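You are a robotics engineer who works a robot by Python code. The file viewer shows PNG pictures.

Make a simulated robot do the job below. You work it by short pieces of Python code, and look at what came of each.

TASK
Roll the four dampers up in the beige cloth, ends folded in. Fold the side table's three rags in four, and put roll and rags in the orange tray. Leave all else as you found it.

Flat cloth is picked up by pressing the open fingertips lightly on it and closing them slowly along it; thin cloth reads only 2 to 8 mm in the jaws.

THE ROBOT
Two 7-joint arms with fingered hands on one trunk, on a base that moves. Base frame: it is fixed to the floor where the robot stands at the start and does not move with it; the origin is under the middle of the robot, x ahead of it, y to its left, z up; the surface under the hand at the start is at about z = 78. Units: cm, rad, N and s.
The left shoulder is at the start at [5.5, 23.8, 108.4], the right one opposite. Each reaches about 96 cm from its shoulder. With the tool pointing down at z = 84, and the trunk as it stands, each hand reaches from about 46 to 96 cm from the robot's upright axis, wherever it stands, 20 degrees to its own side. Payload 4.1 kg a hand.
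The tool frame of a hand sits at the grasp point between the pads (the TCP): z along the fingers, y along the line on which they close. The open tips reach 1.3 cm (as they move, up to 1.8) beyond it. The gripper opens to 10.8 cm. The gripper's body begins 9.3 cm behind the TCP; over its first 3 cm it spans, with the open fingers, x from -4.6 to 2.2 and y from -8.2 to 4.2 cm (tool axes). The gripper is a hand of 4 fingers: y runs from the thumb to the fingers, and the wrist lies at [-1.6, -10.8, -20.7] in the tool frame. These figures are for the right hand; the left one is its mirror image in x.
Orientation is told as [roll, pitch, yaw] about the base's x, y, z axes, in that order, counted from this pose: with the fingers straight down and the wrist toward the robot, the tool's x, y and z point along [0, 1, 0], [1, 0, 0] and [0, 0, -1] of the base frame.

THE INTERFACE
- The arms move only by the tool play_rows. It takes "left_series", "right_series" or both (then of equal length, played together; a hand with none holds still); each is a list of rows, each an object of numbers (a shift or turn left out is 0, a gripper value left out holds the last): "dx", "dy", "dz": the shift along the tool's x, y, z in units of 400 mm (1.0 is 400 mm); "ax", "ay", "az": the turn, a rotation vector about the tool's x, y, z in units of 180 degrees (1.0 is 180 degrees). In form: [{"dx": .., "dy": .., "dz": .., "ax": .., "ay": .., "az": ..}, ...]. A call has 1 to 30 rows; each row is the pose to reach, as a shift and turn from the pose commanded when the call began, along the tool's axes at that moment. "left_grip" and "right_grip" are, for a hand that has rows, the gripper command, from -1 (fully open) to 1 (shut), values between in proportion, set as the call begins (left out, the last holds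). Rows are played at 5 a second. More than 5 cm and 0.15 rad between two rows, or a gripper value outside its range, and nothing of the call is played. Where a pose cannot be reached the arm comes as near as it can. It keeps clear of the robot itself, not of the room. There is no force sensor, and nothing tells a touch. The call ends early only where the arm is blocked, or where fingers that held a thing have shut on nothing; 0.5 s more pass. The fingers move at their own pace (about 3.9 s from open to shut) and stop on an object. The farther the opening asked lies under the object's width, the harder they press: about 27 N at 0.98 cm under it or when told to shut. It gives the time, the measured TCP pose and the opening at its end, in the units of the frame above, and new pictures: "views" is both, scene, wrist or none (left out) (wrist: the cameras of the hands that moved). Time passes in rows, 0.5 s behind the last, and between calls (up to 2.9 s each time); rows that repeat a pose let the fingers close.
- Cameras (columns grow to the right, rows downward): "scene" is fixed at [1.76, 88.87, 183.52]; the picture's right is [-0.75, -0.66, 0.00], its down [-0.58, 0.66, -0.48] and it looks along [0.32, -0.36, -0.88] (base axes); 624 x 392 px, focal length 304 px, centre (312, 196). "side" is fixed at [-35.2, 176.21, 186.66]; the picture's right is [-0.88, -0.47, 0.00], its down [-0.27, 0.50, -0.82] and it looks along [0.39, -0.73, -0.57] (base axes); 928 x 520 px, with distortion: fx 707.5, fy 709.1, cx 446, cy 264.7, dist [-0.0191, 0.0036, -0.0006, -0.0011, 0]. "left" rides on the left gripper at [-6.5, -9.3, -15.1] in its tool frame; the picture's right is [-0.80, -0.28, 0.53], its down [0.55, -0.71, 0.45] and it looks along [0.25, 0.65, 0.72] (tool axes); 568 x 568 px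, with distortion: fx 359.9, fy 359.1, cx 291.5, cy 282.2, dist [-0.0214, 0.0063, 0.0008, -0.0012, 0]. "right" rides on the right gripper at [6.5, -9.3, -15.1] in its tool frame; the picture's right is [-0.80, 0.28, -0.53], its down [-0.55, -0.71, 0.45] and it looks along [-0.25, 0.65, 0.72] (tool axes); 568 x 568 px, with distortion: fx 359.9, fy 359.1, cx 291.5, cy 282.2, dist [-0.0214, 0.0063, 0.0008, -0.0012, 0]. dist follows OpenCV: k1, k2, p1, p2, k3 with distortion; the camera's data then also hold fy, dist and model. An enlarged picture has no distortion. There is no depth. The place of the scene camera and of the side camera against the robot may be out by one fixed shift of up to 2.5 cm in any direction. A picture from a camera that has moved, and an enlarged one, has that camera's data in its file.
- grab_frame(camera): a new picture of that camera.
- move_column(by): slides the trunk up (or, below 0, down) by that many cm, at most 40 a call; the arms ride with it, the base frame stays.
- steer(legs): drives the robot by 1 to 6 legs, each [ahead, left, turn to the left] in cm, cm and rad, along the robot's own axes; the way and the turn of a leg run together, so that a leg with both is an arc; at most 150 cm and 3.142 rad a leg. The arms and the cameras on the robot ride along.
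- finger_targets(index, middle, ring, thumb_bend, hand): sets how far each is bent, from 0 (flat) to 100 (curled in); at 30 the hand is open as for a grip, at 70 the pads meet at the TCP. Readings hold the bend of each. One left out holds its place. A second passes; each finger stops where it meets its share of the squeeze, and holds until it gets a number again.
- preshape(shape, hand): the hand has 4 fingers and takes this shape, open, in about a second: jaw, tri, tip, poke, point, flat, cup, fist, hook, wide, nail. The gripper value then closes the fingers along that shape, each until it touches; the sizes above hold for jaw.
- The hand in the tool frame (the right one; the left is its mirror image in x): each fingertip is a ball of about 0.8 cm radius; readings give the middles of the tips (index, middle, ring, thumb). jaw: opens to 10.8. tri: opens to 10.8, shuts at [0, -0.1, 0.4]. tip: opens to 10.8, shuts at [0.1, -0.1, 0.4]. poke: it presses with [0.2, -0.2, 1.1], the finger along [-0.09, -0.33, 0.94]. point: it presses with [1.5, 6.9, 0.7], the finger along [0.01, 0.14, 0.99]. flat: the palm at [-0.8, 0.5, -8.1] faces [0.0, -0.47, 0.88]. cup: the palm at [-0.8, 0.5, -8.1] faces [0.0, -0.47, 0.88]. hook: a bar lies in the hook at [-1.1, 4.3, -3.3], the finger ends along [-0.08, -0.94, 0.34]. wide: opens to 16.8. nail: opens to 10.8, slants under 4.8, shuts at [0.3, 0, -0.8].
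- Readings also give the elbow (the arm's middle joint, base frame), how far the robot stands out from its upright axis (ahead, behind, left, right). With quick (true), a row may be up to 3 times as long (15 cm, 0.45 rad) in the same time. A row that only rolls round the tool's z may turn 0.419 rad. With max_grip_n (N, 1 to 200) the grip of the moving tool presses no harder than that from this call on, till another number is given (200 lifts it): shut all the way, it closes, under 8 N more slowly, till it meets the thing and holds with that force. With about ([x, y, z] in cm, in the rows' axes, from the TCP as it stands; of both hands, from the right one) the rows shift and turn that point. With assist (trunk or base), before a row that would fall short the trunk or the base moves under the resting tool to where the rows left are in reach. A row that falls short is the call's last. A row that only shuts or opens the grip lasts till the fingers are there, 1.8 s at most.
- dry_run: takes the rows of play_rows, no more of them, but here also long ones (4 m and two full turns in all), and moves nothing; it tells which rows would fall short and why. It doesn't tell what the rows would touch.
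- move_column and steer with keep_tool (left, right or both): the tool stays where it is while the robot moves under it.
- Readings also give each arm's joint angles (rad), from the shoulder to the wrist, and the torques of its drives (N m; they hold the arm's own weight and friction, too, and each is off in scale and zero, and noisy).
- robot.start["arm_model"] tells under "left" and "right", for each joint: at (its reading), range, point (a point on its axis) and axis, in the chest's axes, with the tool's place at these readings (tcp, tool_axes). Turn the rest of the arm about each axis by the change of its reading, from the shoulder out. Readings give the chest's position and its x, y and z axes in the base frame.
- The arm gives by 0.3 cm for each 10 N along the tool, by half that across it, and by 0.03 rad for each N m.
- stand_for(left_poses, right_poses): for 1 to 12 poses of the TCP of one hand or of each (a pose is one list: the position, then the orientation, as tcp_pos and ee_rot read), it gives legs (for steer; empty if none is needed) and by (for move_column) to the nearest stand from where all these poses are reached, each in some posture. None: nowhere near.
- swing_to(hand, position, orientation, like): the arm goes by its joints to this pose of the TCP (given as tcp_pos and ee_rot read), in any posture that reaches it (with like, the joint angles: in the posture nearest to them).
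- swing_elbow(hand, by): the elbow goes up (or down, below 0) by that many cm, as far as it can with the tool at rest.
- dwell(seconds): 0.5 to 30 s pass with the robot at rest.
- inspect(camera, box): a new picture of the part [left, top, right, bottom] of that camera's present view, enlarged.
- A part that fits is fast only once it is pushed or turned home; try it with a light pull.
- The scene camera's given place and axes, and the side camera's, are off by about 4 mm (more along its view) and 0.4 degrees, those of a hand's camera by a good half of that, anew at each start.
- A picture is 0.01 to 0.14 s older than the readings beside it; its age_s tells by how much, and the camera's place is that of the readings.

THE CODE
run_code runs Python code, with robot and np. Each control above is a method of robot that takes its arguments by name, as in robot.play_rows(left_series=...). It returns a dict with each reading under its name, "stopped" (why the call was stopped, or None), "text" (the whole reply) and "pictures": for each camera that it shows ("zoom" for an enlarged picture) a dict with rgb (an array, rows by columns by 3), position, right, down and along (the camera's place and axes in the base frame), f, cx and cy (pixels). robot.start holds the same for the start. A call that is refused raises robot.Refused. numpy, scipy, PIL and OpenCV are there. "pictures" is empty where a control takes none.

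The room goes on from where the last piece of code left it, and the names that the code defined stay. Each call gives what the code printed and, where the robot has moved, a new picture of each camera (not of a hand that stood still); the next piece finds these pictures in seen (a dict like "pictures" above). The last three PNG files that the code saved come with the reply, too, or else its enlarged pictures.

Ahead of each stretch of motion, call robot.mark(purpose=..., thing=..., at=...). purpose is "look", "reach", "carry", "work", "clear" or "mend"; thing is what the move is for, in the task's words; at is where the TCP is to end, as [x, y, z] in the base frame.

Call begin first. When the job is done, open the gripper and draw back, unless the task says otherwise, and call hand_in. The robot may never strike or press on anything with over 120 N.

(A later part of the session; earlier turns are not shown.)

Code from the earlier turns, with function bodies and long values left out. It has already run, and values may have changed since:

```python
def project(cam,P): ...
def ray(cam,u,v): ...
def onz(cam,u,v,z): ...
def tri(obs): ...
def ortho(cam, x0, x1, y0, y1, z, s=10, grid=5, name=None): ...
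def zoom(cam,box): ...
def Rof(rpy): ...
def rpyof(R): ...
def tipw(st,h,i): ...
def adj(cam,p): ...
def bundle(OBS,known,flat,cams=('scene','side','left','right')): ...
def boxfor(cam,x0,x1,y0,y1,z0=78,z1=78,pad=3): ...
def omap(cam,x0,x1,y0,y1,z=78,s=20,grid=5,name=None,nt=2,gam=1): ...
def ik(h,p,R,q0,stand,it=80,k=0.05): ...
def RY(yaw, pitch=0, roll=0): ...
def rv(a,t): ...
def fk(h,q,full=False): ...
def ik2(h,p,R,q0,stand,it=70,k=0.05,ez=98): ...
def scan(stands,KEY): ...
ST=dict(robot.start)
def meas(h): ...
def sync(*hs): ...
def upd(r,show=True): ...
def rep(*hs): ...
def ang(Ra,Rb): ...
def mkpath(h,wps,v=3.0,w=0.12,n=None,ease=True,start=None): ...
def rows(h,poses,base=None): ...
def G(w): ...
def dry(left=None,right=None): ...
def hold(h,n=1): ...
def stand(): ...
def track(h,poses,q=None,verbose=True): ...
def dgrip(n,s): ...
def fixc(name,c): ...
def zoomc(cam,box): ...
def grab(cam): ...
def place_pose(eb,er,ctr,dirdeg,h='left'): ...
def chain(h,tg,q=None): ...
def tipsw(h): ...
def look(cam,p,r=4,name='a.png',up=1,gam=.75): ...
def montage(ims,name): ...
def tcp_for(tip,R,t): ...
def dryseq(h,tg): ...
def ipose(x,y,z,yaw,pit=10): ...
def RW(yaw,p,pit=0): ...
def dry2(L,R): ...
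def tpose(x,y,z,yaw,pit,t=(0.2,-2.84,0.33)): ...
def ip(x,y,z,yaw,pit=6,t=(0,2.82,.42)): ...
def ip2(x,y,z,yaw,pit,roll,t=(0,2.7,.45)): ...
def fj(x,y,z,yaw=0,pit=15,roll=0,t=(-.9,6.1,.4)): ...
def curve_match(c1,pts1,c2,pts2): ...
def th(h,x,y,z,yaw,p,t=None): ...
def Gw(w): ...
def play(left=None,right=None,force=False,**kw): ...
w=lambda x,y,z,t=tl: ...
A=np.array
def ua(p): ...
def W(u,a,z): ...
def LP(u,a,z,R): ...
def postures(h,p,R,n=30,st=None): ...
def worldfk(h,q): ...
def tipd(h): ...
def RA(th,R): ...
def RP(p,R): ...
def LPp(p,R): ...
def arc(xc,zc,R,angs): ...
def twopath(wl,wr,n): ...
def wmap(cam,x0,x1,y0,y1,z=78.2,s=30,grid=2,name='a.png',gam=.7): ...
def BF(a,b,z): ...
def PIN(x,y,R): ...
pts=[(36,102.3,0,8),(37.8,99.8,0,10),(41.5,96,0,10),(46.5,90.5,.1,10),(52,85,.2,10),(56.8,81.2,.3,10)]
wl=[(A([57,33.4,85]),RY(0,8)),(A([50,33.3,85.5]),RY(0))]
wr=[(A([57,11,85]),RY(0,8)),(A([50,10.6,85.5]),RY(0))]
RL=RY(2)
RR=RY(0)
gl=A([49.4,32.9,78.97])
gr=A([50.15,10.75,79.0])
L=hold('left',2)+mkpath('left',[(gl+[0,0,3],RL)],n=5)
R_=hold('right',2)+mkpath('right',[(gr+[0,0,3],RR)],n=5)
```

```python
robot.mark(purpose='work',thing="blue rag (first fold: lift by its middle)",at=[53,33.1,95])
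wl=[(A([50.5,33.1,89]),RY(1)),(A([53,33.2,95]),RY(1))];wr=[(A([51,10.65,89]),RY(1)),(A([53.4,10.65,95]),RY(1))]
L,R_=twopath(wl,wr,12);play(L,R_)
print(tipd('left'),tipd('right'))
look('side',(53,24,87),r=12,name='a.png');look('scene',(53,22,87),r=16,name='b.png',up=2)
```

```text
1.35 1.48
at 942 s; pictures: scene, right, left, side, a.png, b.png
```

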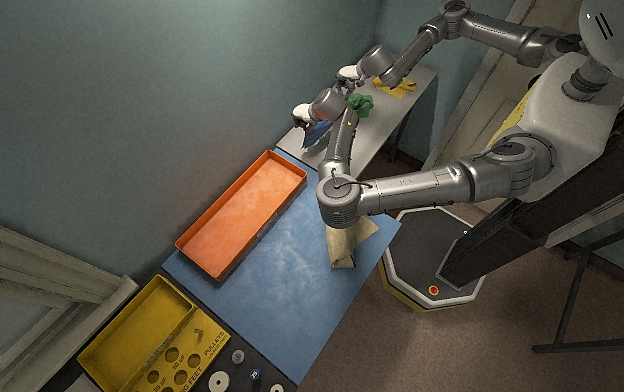

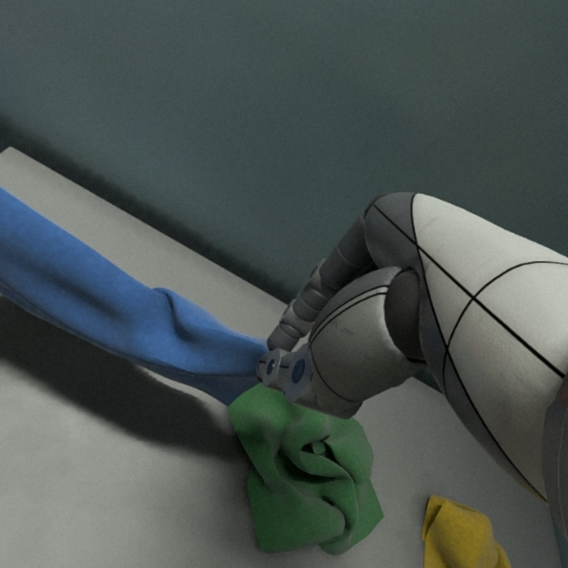

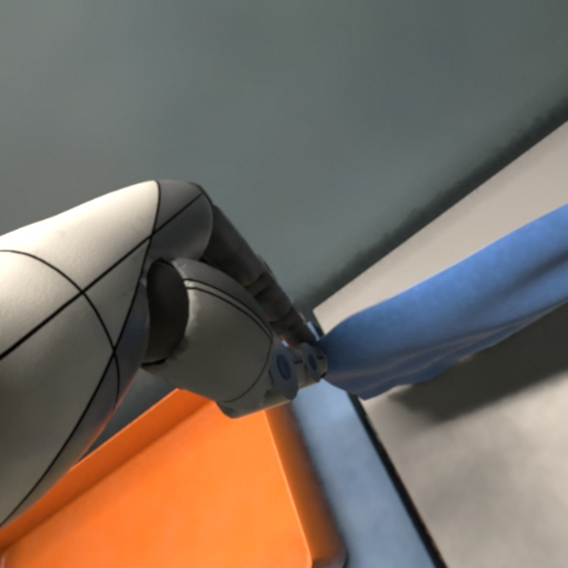

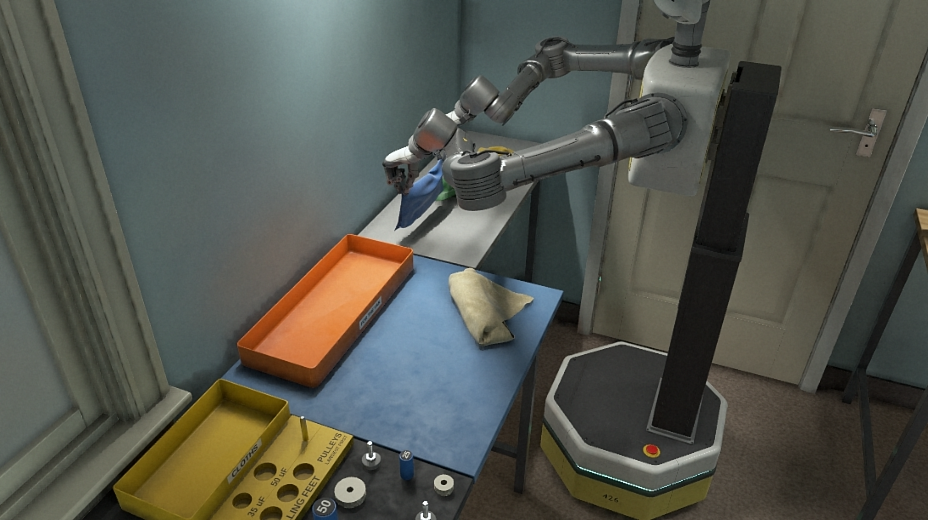

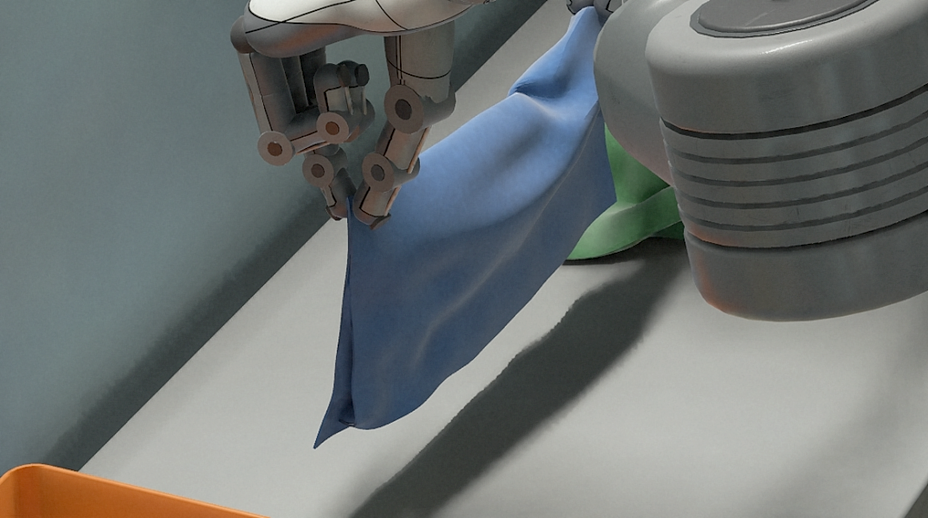

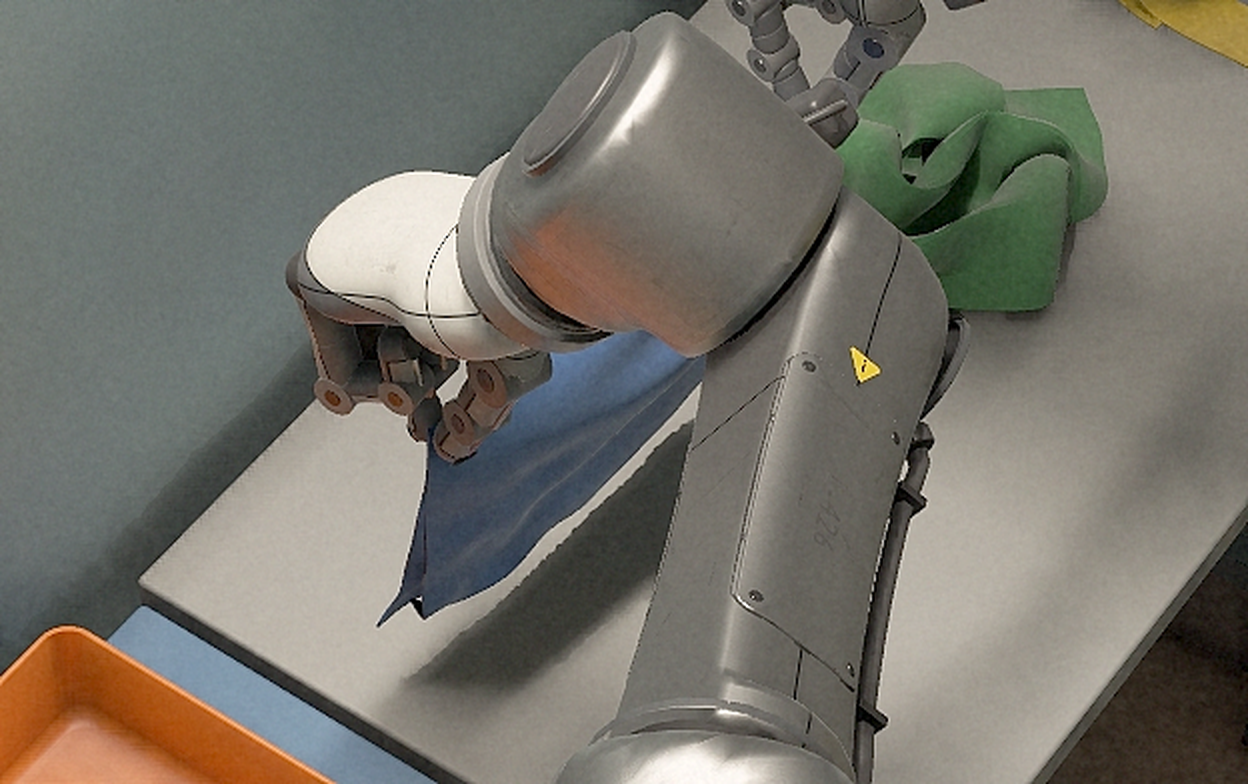

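```python
robot.mark(purpose='work',thing="blue rag (first fold: lay it down doubled)",at=[39.5,33,80.7])
pts=[(52.6,91.8,0,0),(50,88.5,-.1,-6),(46,85,-.3,-14),(42,81.9,-.5,-22),(39.3,80.7,-.6,-25)]
wl=[(A([x-.3,33.4+dy,z]),RY(1,p)) for x,z,dy,p in pts];wr=[(A([x+.3,10.4+dy,z]),RY(1,p)) for x,z,dy,p in pts]
L,R_=twopath(wl,wr,20);play(L,R_)
print(tipd('left'),tipd('right'))
wmap('right',34,60,2,36,s=22,name='b.png')
wmap('left',34,60,6,40,s=22,name='c.png')
```

```text
1.45 1.52
at 946 s; pictures: scene, right, left, side, b.png, c.png
```

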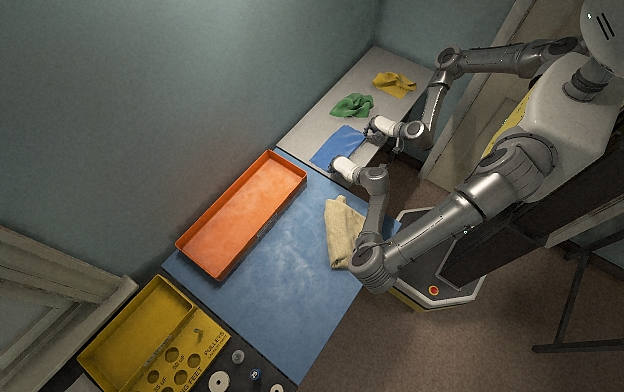

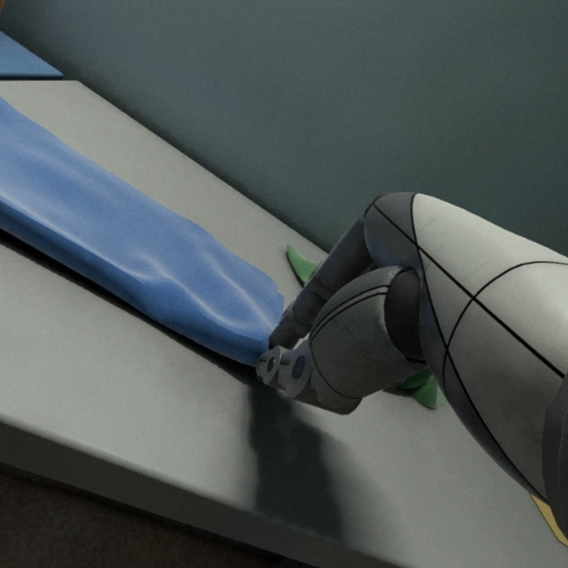

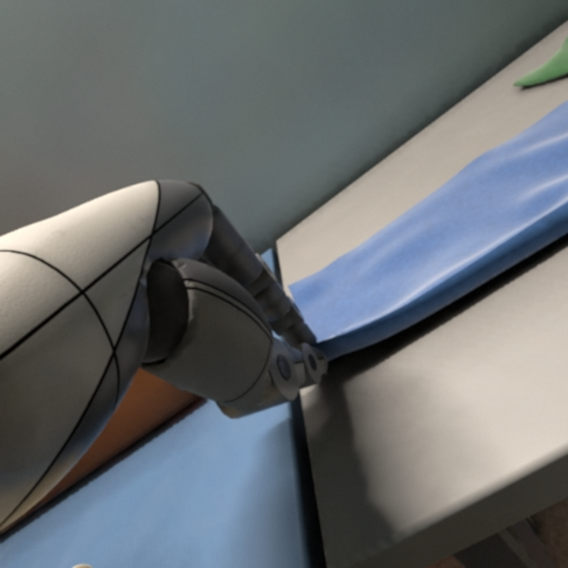

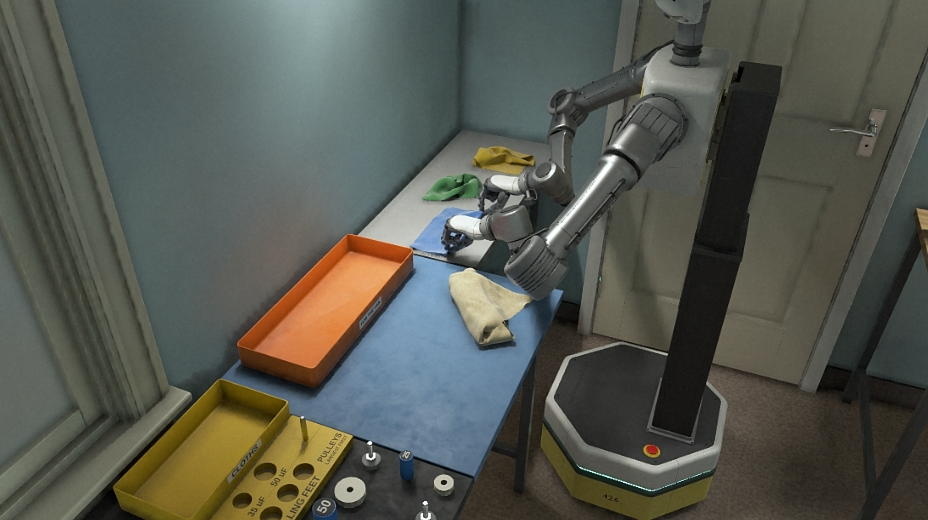

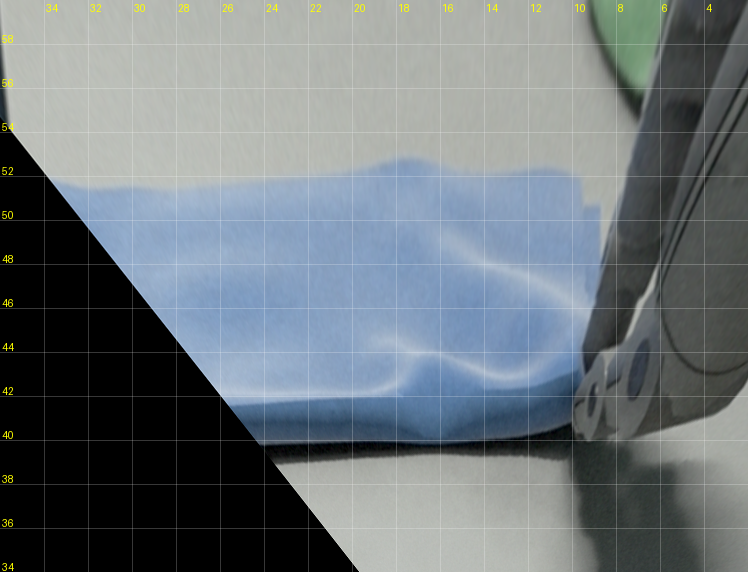

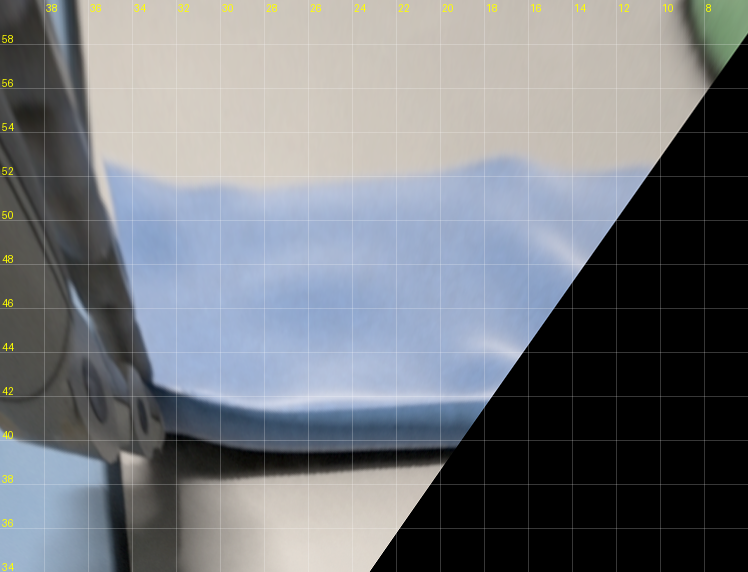

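```python
robot.mark(purpose='clear',thing="blue rag",at=[39,32.8,86])
play(hold('left',4),hold('right',4),lw=2.5,rw=2.5)
robot.mark(purpose='reach',thing="middle of the doubled blue rag",at=[45.7,22,86])
wl=[(A([38.5,32.8,85]),RY(-3,-18)),(A([42,29,88]),RY(-45,-5)),(A([45.7,22,86.5]),RY(-89))]
wr=[(A([39,9.5,85]),RY(1,-18)),(A([41,1,89]),RY(5,-8)),(A([43,-7,91]),RY(10,0))]
L,R_=twopath(wl,wr,22);play(L,R_,lw=6)
rep()
wmap('left',34,60,6,40,s=26,name='c.png')
a=omap('side',34,60,6,40,78.2,s=26,grid=2,name='a.png',nt=2,gam=.8)
for yaw,pit,p in [(-85,0,(53,62,92)),(-85,15,(53,62,92)),(-85,25,(53,50,81)),(-85,0,(53,58,81)),(-85,-20,(53,58,81)),(-85,0,(53,48,98))]:
    print(yaw,pit,p,robot.dry_run(left_series=rows('left',[(A([48,30,98]),RY(-88)),(A(p,float),RY(yaw,pit))]))['text'][:250])
```

```text
STOPPED: stopped in row 21 (right hand): the arm was blocked; the commanded pose is now the measured one
t: 953.4
left_tcp_pos: [45.25, 23.21, 87.07]
left_ee_rot: [0.007, -0.01, -1.454]
left_width: 5.9
left_shape: tip
left_bend: [48.0, 93.0, 95.0, 49.0]
left_fingertips: [[0.03, 3.76, 0.38], [0.98, -0.36, -5.09], [2.63, -0.78, -5.99], [0.43, -3.84, 0.31]]
left_joint angles: [1.799, 0.749, -2.55, 1.749, 0.742, 0.391, 0.67]
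left_joint torques: [23.05, 4.67, 3.95, -3.2, 0.04, 0.92, 0.08]
left_elbow: [27.2, 45.6, 135.0]
right_tcp_pos: [43.45, -4.32, 91.02]
right_ee_rot: [0.003, -0.016, 0.173]
right_width: 2.5
right_shape: tip
right_bend: [60.0, 93.0, 95.0, 61.0]
right_fingertips: [[0.0, 1.97, 0.44], [
left [45.25 23.21 87.07] cmd [45.25 23.21 87.07] rpy [  0.4   -0.57 -83.31] w 5.9 elb [27.2, 45.6, 135.0] 
   tips [[0.03, 3.76, 0.38], [0.98, -0.36, -5.09], [2.63, -0.78, -5.99], [0.43, -3.84, 0.31]] 
   q [1.799, 0.749, -2.55, 1.749, 0.742, 0.391, 0.67] tq [23.05, 4.67, 3.95, -3.2, 0.04, 0.92, 0.08]
right [43.45 -4.32 91.02] cmd [43.45 -4.32 91.02] rpy [ 0.17 -0.92  9.91] w 2.5 elb [25.8, -40.8, 117.8] 
   tips [[0.0, 1.97, 0.44], [-0.87, -0.35, -5.09], [-2.65, -0.67, -5.94], [-0.08, -2.09, 0.33]] 
   q [1.1, 1.042, -1.517, 2.297, 0.45, -1.278, 1.644] tq [19.16, 8.36, 10.63, 4.0, -1.3, 0.01, -0.29]
-85 0 (53, 62, 92) left hand would fall short: row 2 (row 2: the arm is stretched; short by 3.4 cm and 0.0 rad; no clear posture reaches the last pose from here; it does with the base 10.0 cm ahead and 0.0 to the left; it does with the tool turned by [0.401, -0.332, 0.
-85 15 (53, 62, 92) every row is in reach
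left fingertips at the last pose, as now bent (base frame): [[53.2, 58.8, 90.6], [53.8, 61.4, 97.0], [55.6, 61.6, 98.0], [52.9, 66.0, 92.7]]
-85 25 (53, 50, 81) every row is in reach
left fingertips at the last pose, as now bent (base frame): [[53.2, 47.1, 79.1], [54.0, 48.5, 85.8], [55.8, 48.6, 86.7], [53.0, 53.8, 82.3]]
-85 0 (53, 58, 81) left hand would fall short: row 2 (row 2: joint 3 at its end (1 is at the shoulder); short by 3.7 cm and 0.0 rad; the last pose is in reach with the trunk moved by -10.0 cm; with assist the robot looks for a place from which the rows are in reach)
le
-85 -20 (53, 58, 81) left hand would fall short: row 2 (row 2: joint 3 at its end (1 is at the shoulder); short by 8.2 cm and 0.087 rad; no clear posture reaches the last pose from here; it does with the base 10.0 cm ahead and 0.0 to the left and the trunk moved by -15.0
-85 0 (53, 48, 98) every row is in reach
left fingertips at the last pose, as now bent (base frame): [[53.2, 44.6, 97.6], [53.7, 48.8, 103.1], [55.5, 49.2, 104.0], [52.9, 52.1, 97.7]]
at 953 s; pictures: scene, right, left, side, c.png, a.png
```

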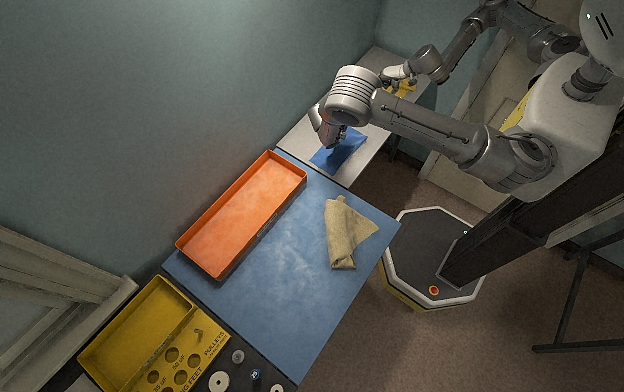

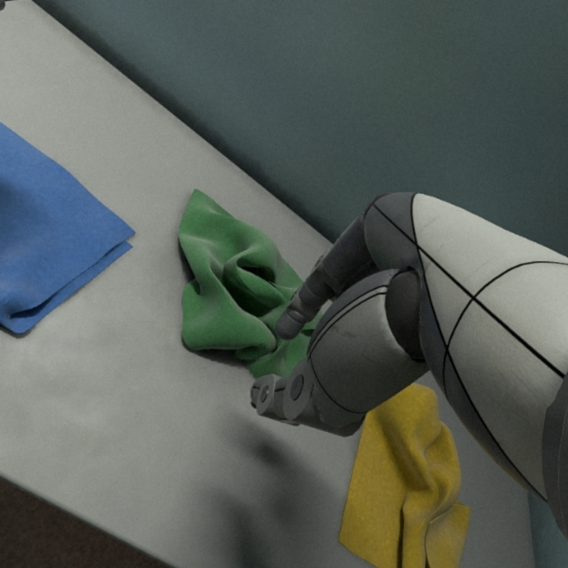

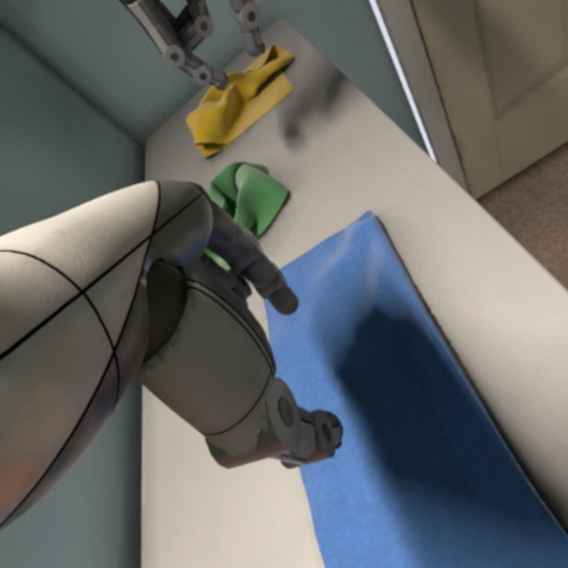

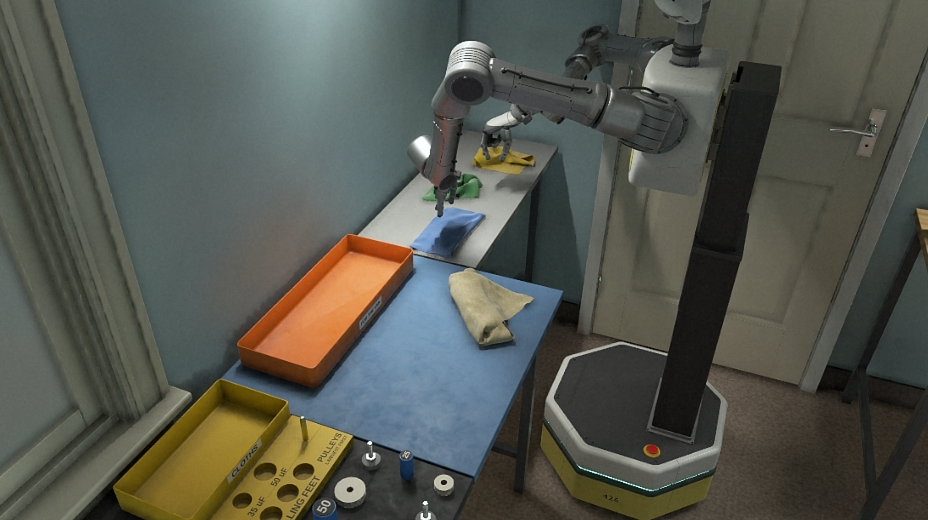

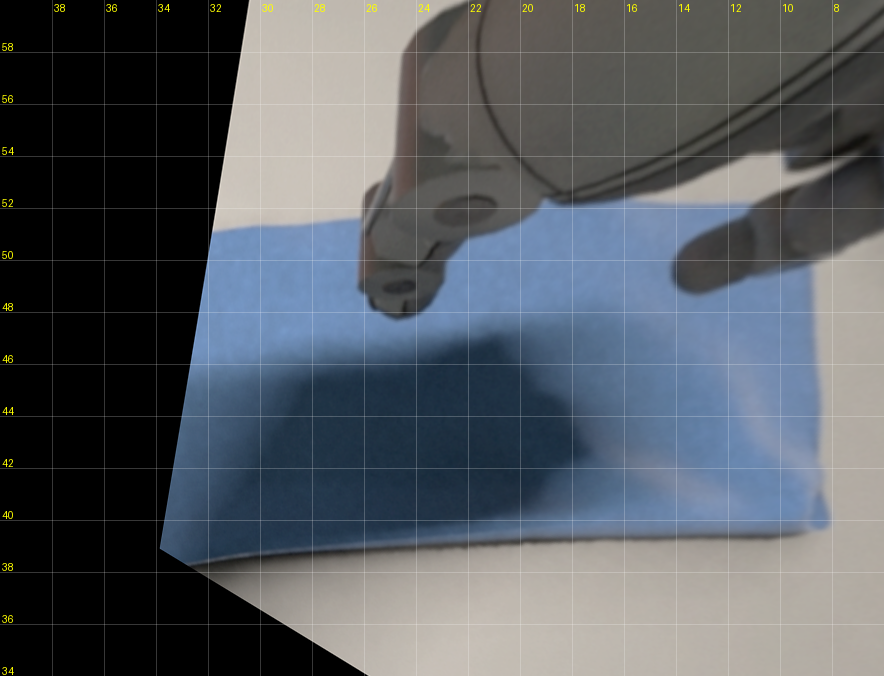

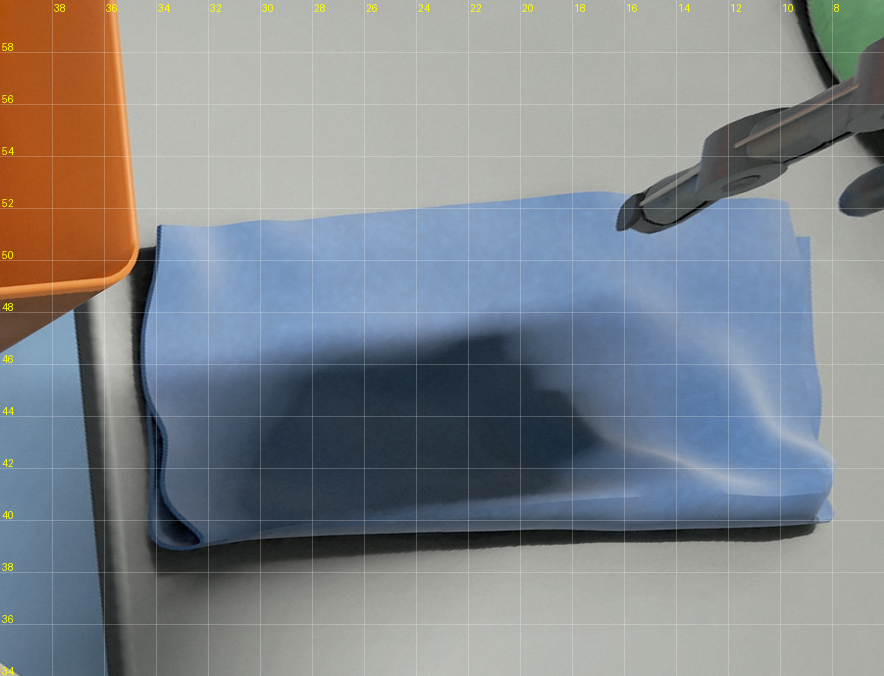

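```python
print({k:v for k,v in ST.items() if k not in('pictures','text') and not k.startswith(('left_','right_'))})
look('side',(15,-42,115),r=30,name='a.png');look('scene',(20,-42,115),r=30,name='b.png',up=2)
print(robot.dry_run(right_series=rows('right',[(A([45,-2,86.]),RY(10))]))['text'])
```

```text
{'stopped': 'stopped in row 21 (right hand): the arm was blocked; the commanded pose is now the measured one', 't': 953.4, 'trunk travel left (down, up)': [-73.4, 20.6], 'robot x, y, heading': [-14.02, 6.67, 0.08], 'stands out': [67.0, 29.0, 43.0, 58.0], 'chest position': [-13.42, 6.42, 122.74], 'chest axes': [[0.9971, 0.0763, -0.0044], [-0.0763, 0.9971, 0.0006], [0.0045, -0.0003, 1.0]], 'arm_model': {'left': {'at': [-0.74386, 0.74979, 1.29015, 2.30279, 1.54549, -1.59436, -0.18309], 'range': [[-1.15192, 2.96706], [-0.40143, 2.56563], [-2.56563, 2.56563], [0.03491, 2.51327], [-2.86234, 2.86234], [-2.00713, 2.00713], [-3.00197, 3.00197]], 'point': [[6.79, 16.33, 0.08], [5.31, 23.52, 0.64], [-1.68, 30.55, -5.15], [-16.46, 49.45, -17.5], [-8.75, 54.44, -11.4], [7.56, 64.87, 1.7], [10.89, 64.88, -2.67]], 'axis': [[0.0006, -0.9547, -0.2976], [0.7372, 0.2015, -0.6449], [0.6087, -0.6124, 0.5044], [0.6271, -0.0181, -0.7787], [-0.7684, -0.1786, -0.6146], [0.1438, -0.9839, 0.1062], [-0.6054, -0.0025, 0.7959]], 'slides': [False, False, False, False, False, False, False], 'tcp': [18.48, 63.32, -18.95], 'tool_axes': [[0.0012, 1.0, 0.0041], [1.0, -0.0012, 0.0045], [0.0045, 0.0041, -1.0]]}, 'right': {'at': [1.82038, 0.51487, -1.1671, 1.70938, -1.90695, 1.67325, -1.60658], 'range': [[-1.15192, 2.96706], [-0.40143, 2.56563], [-2.56563, 2.56563], [0.03491, 2.51327], [-2.86234, 2.86234], [-2.00713, 2.00713], [-3.00197, 3.00197]], 'point': [[6.79, -16.8, 0.01], [8.89, -23.37, 2.59], [19.76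, -24.9, 5.98], [45.41, -25.35, 14.35], [47.99, -14.84, 16.44], [41.94, 7.68, 14.84], [45.28, 7.7, 10.46]], 'axis': [[-0.0006, -0.956, 0.2934], [0.2489, -0.2843, -0.9259], [0.9461, -0.133, 0.2952], [-0.3102, -0.1115, 0.9441], [-0.0389, 0.9938, 0.1045], [-0.7944, 0.0327, -0.6065], [0.6069, 0.0044, -0.7947]], 'slides': [False, False, False, False, False, False, False], 'tcp': [52.89, 9.39, -5.79], 'tool_axes': [[-0.0051, 1.0, 0.0017], [1.0, 0.0051, 0.0064], [0.0064, 0.0017, -1.0]]}}, "left joints allow a turn about the tool's z of": [6.283, -2.967], "right joints allow a turn about the tool's z of": [1.396, -1.047], 'stopped in row 6 (left hand)': 'the held thing left the tool; the commanded pose is now the measured one', 'stopped in row 7 (right hand)': 'the held thing left the tool; the commanded pose is now the measured one', 'right hand out of reach, approached as far as the arm can': 'row 10 (row 10: joint 4 at its end (1 is at the shoulder); short by 2.6 cm and 0.035 rad)', 'stopped in row 9 (left hand)': 'the held thing left the tool; the commanded pose is now the measured one', 'stopped in row 21 (right hand)': 'the arm was blocked; the commanded pose is now the measured one'}
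every row is in reach
right fingertips at the last pose, as now bent (base frame): [[47.0, -1.5, 85.6], [44.8, -2.8, 91.1], [44.8, -4.6, 92.0], [43.0, -2.3, 85.7]]
at 953 s; pictures: scene, side, a.png, b.png
```

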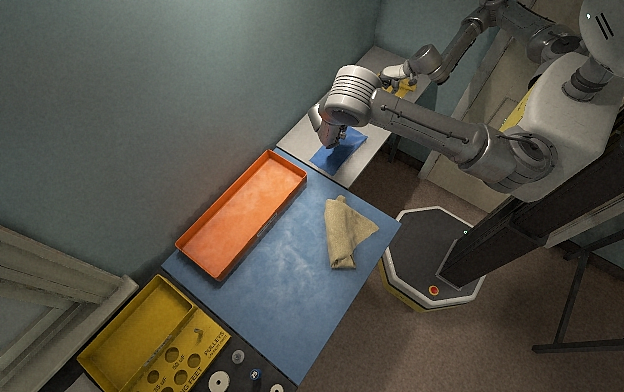

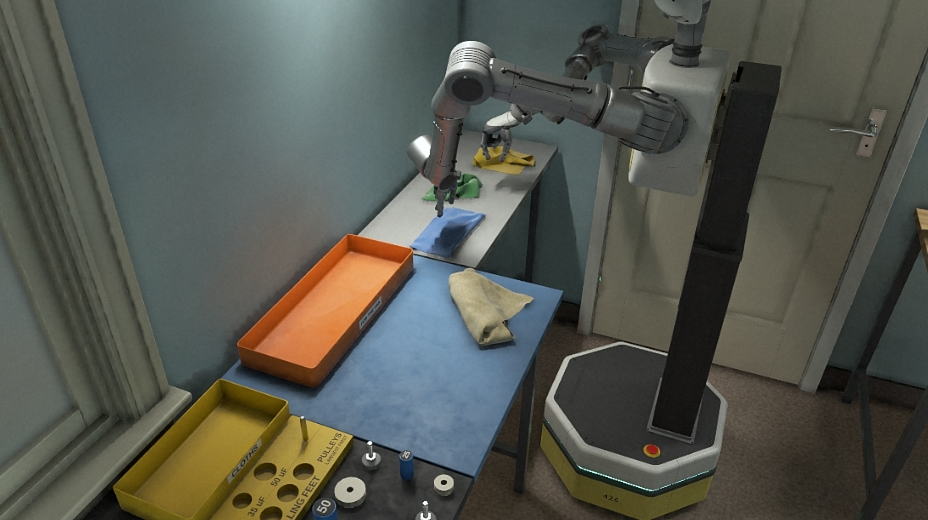

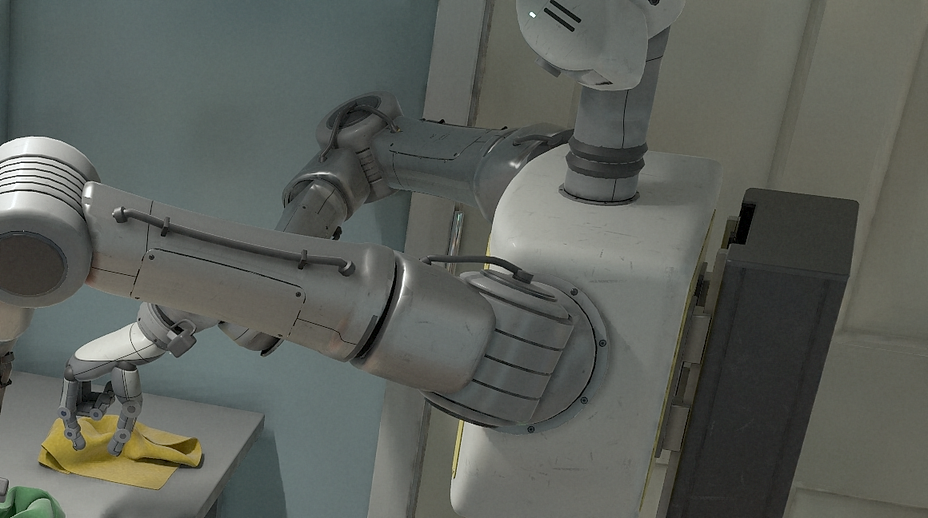

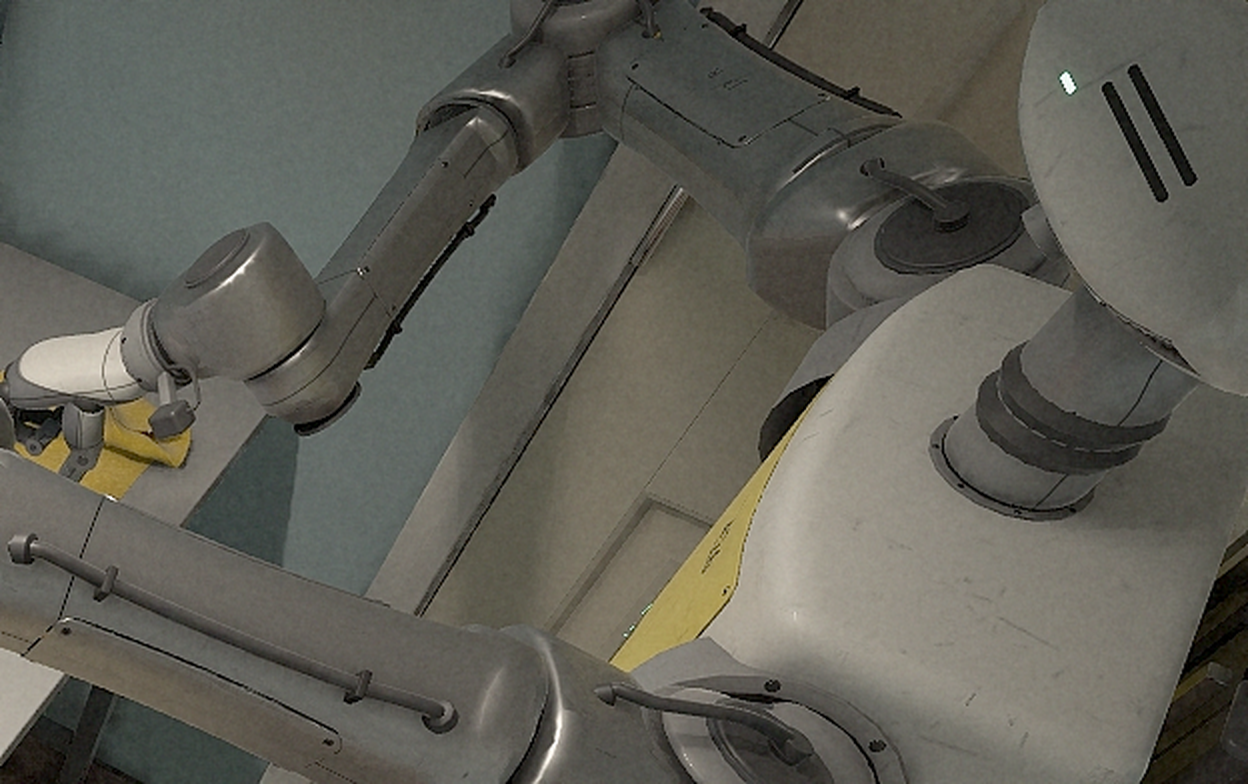

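```python
RL=RY(-85);gl=A([45.3,21.5,79.15])
robot.mark(purpose='reach',thing="middle of the doubled blue rag",at=list(gl))
L=mkpath('left',[(gl+[0,0,2],RL),(gl,RL)],n=10)
R_=mkpath('right',[(A([47,-0.5,90]),RY(10))],n=10)
play(L,R_);print(tipsw('left'),ST['right_elbow'])
play(hold('left',15),None,left_grip=1,max_grip_n=7)
print(tipd('left'))
robot.mark(purpose='work',thing="blue rag (second fold: lift by its middle)",at=list(gl+[0,0,4]))
L=hold('left',2)+mkpath('left',[(gl+[0,0,4],RL)],n=6)
play(L,None,left_grip=1,max_grip_n=16)
print(tipd('left'))
look('side',gl+[0,0,2],r=10,name='a.png');look('right',gl+[0,-3,2],r=10,name='b.png',gam=.7)
```

```text
[array([45.81, 17.88, 79.01]), array([45.38, 25.52, 79.08])] [28.6, -36.7, 116.6]
1.71
1.62
at 965 s; pictures: scene, right, left, side, a.png, b.png
```

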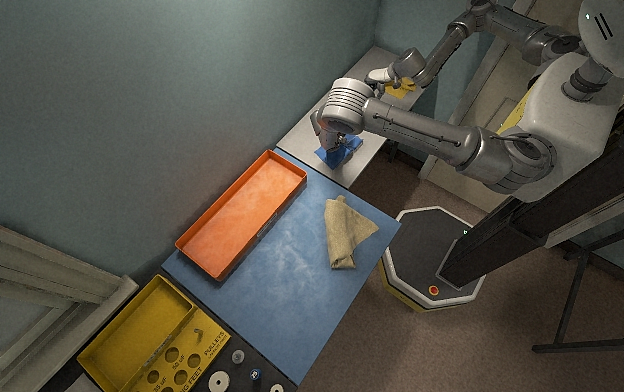

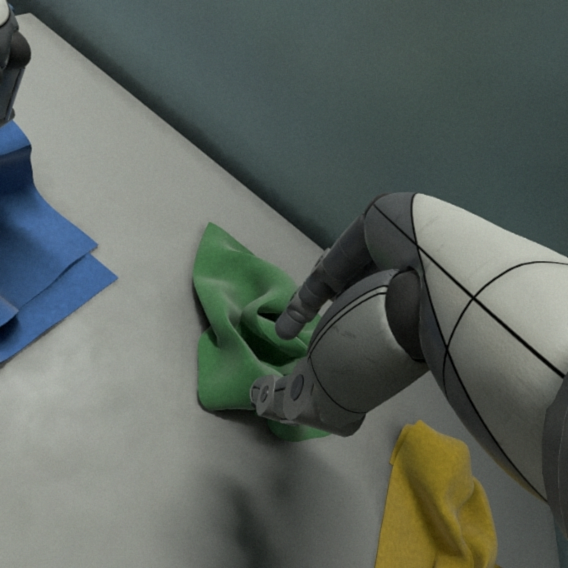

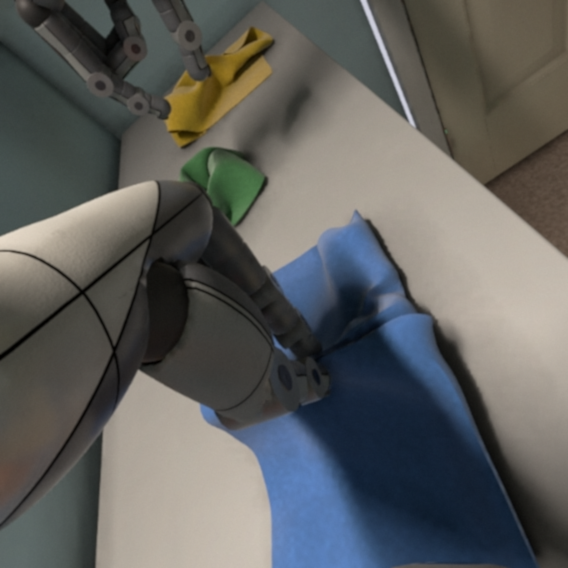

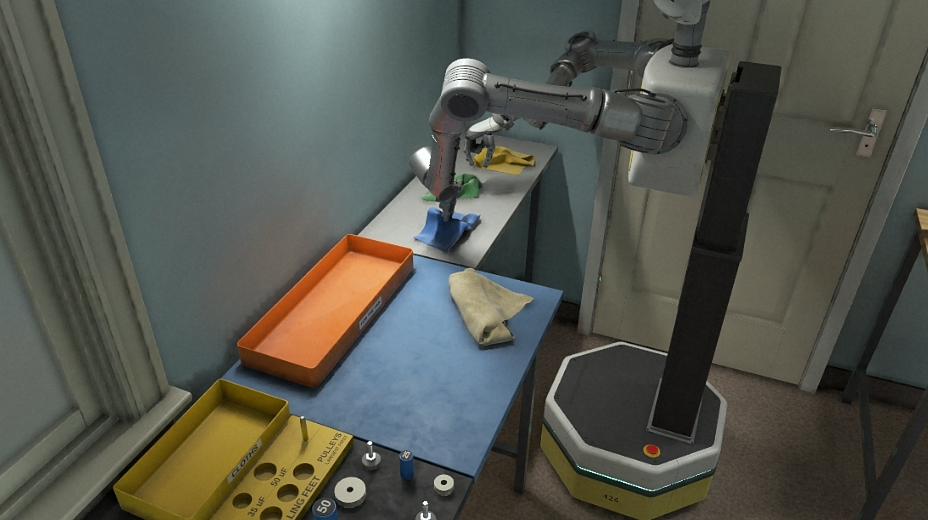

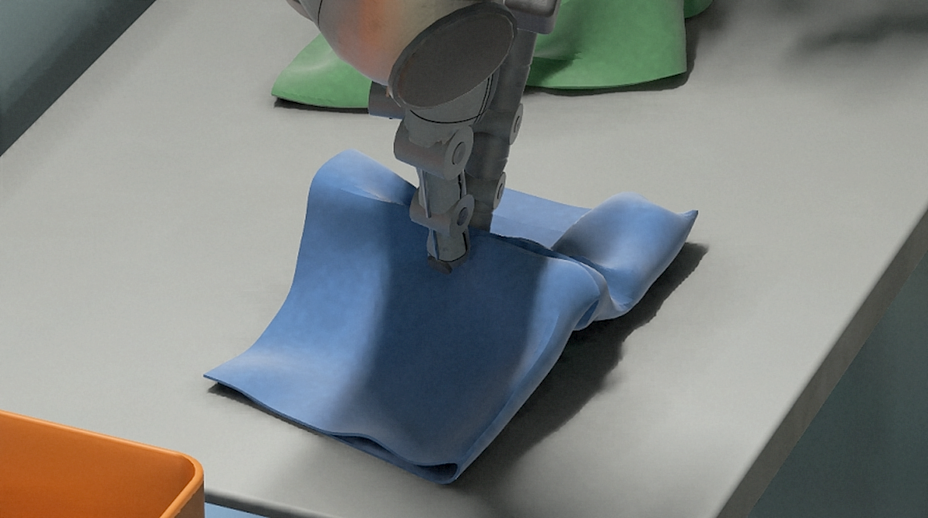

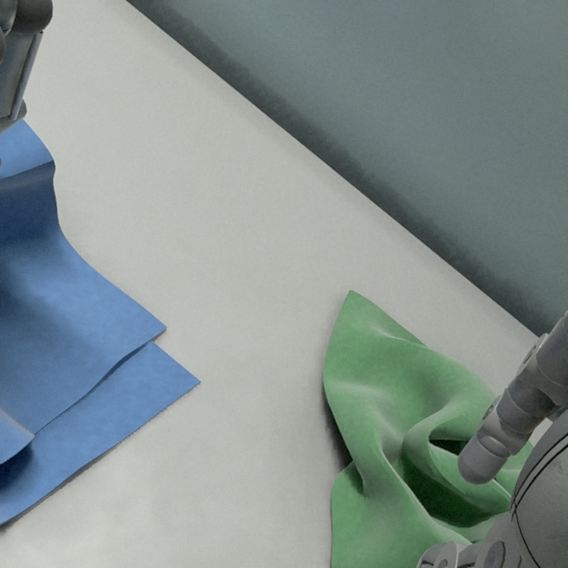

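```python
play(mkpath('left',[(gl+[0,0,9.5],RL)],n=6),None)
print(tipd('left'))
look('side',gl+[0,0,4],r=10,name='a.png');look('scene',gl+[0,0,4],r=12,name='b.png',up=2)
```

```text
1.62
at 967 s; pictures: scene, left, side, a.png, b.png
```

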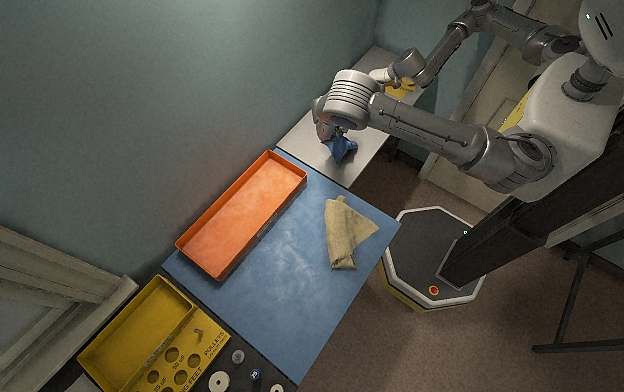

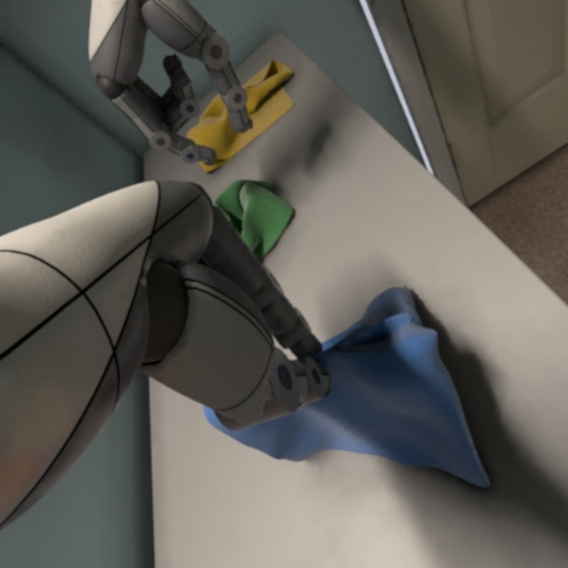

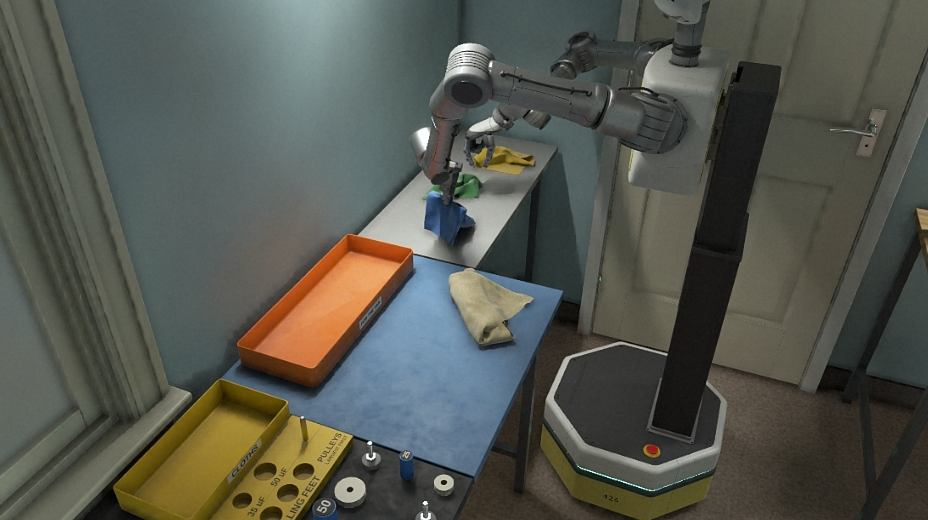

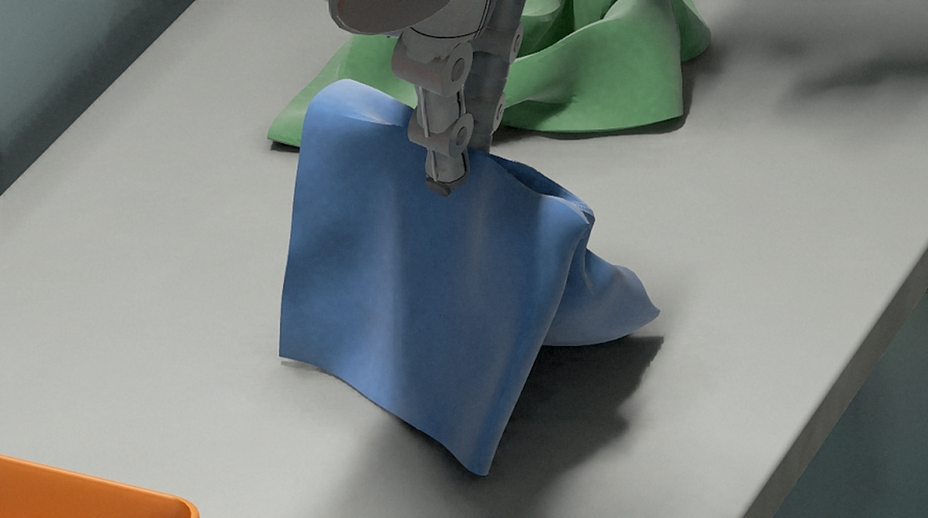

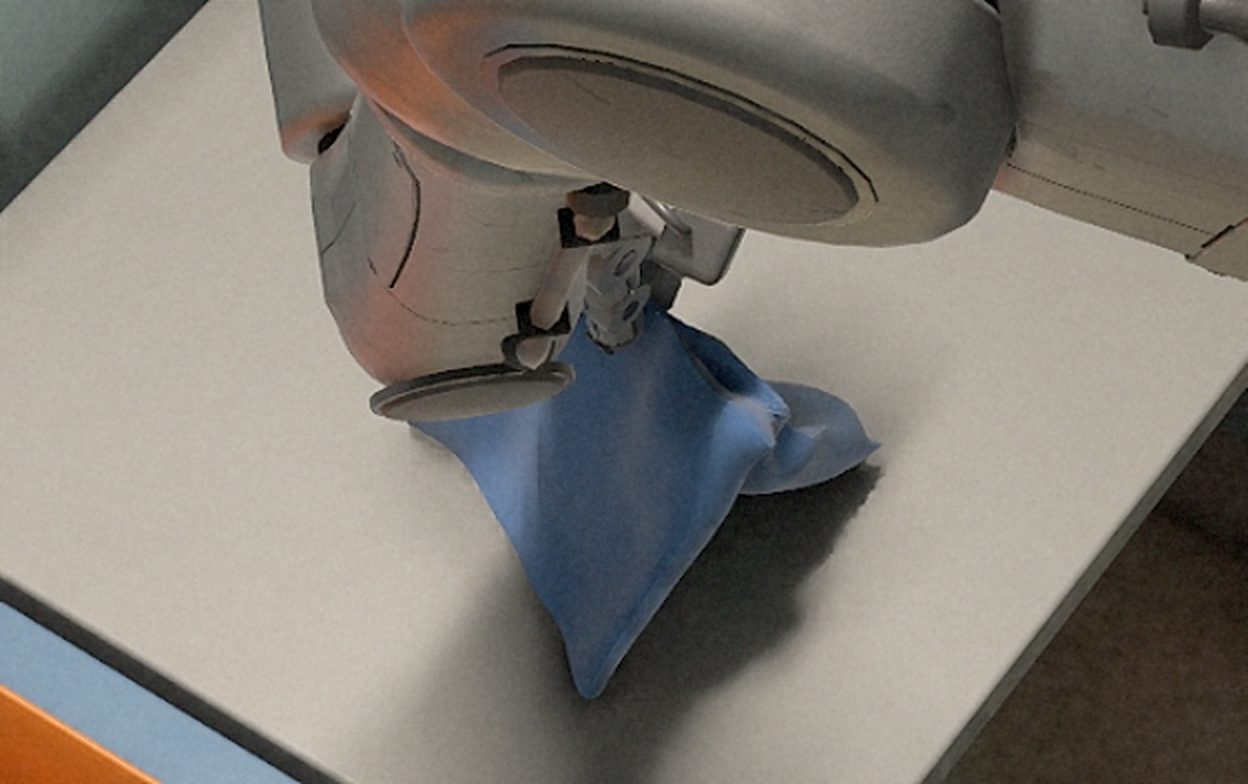

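```python
robot.mark(purpose='carry',thing="folded blue rag",at=[48,27,97])
play(mkpath('left',[(A([46,23,94.5]),RL),(A([48,27,97.5]),RY(-85,5))],v=1.5),None)
print(tipd('left'))
c=A([48,27,91])
look('side',c,r=10,name='a.png');look('scene',c,r=12,name='b.png',up=2)
```

```text
1.62
at 970 s; pictures: scene, left, side, a.png, b.png
```

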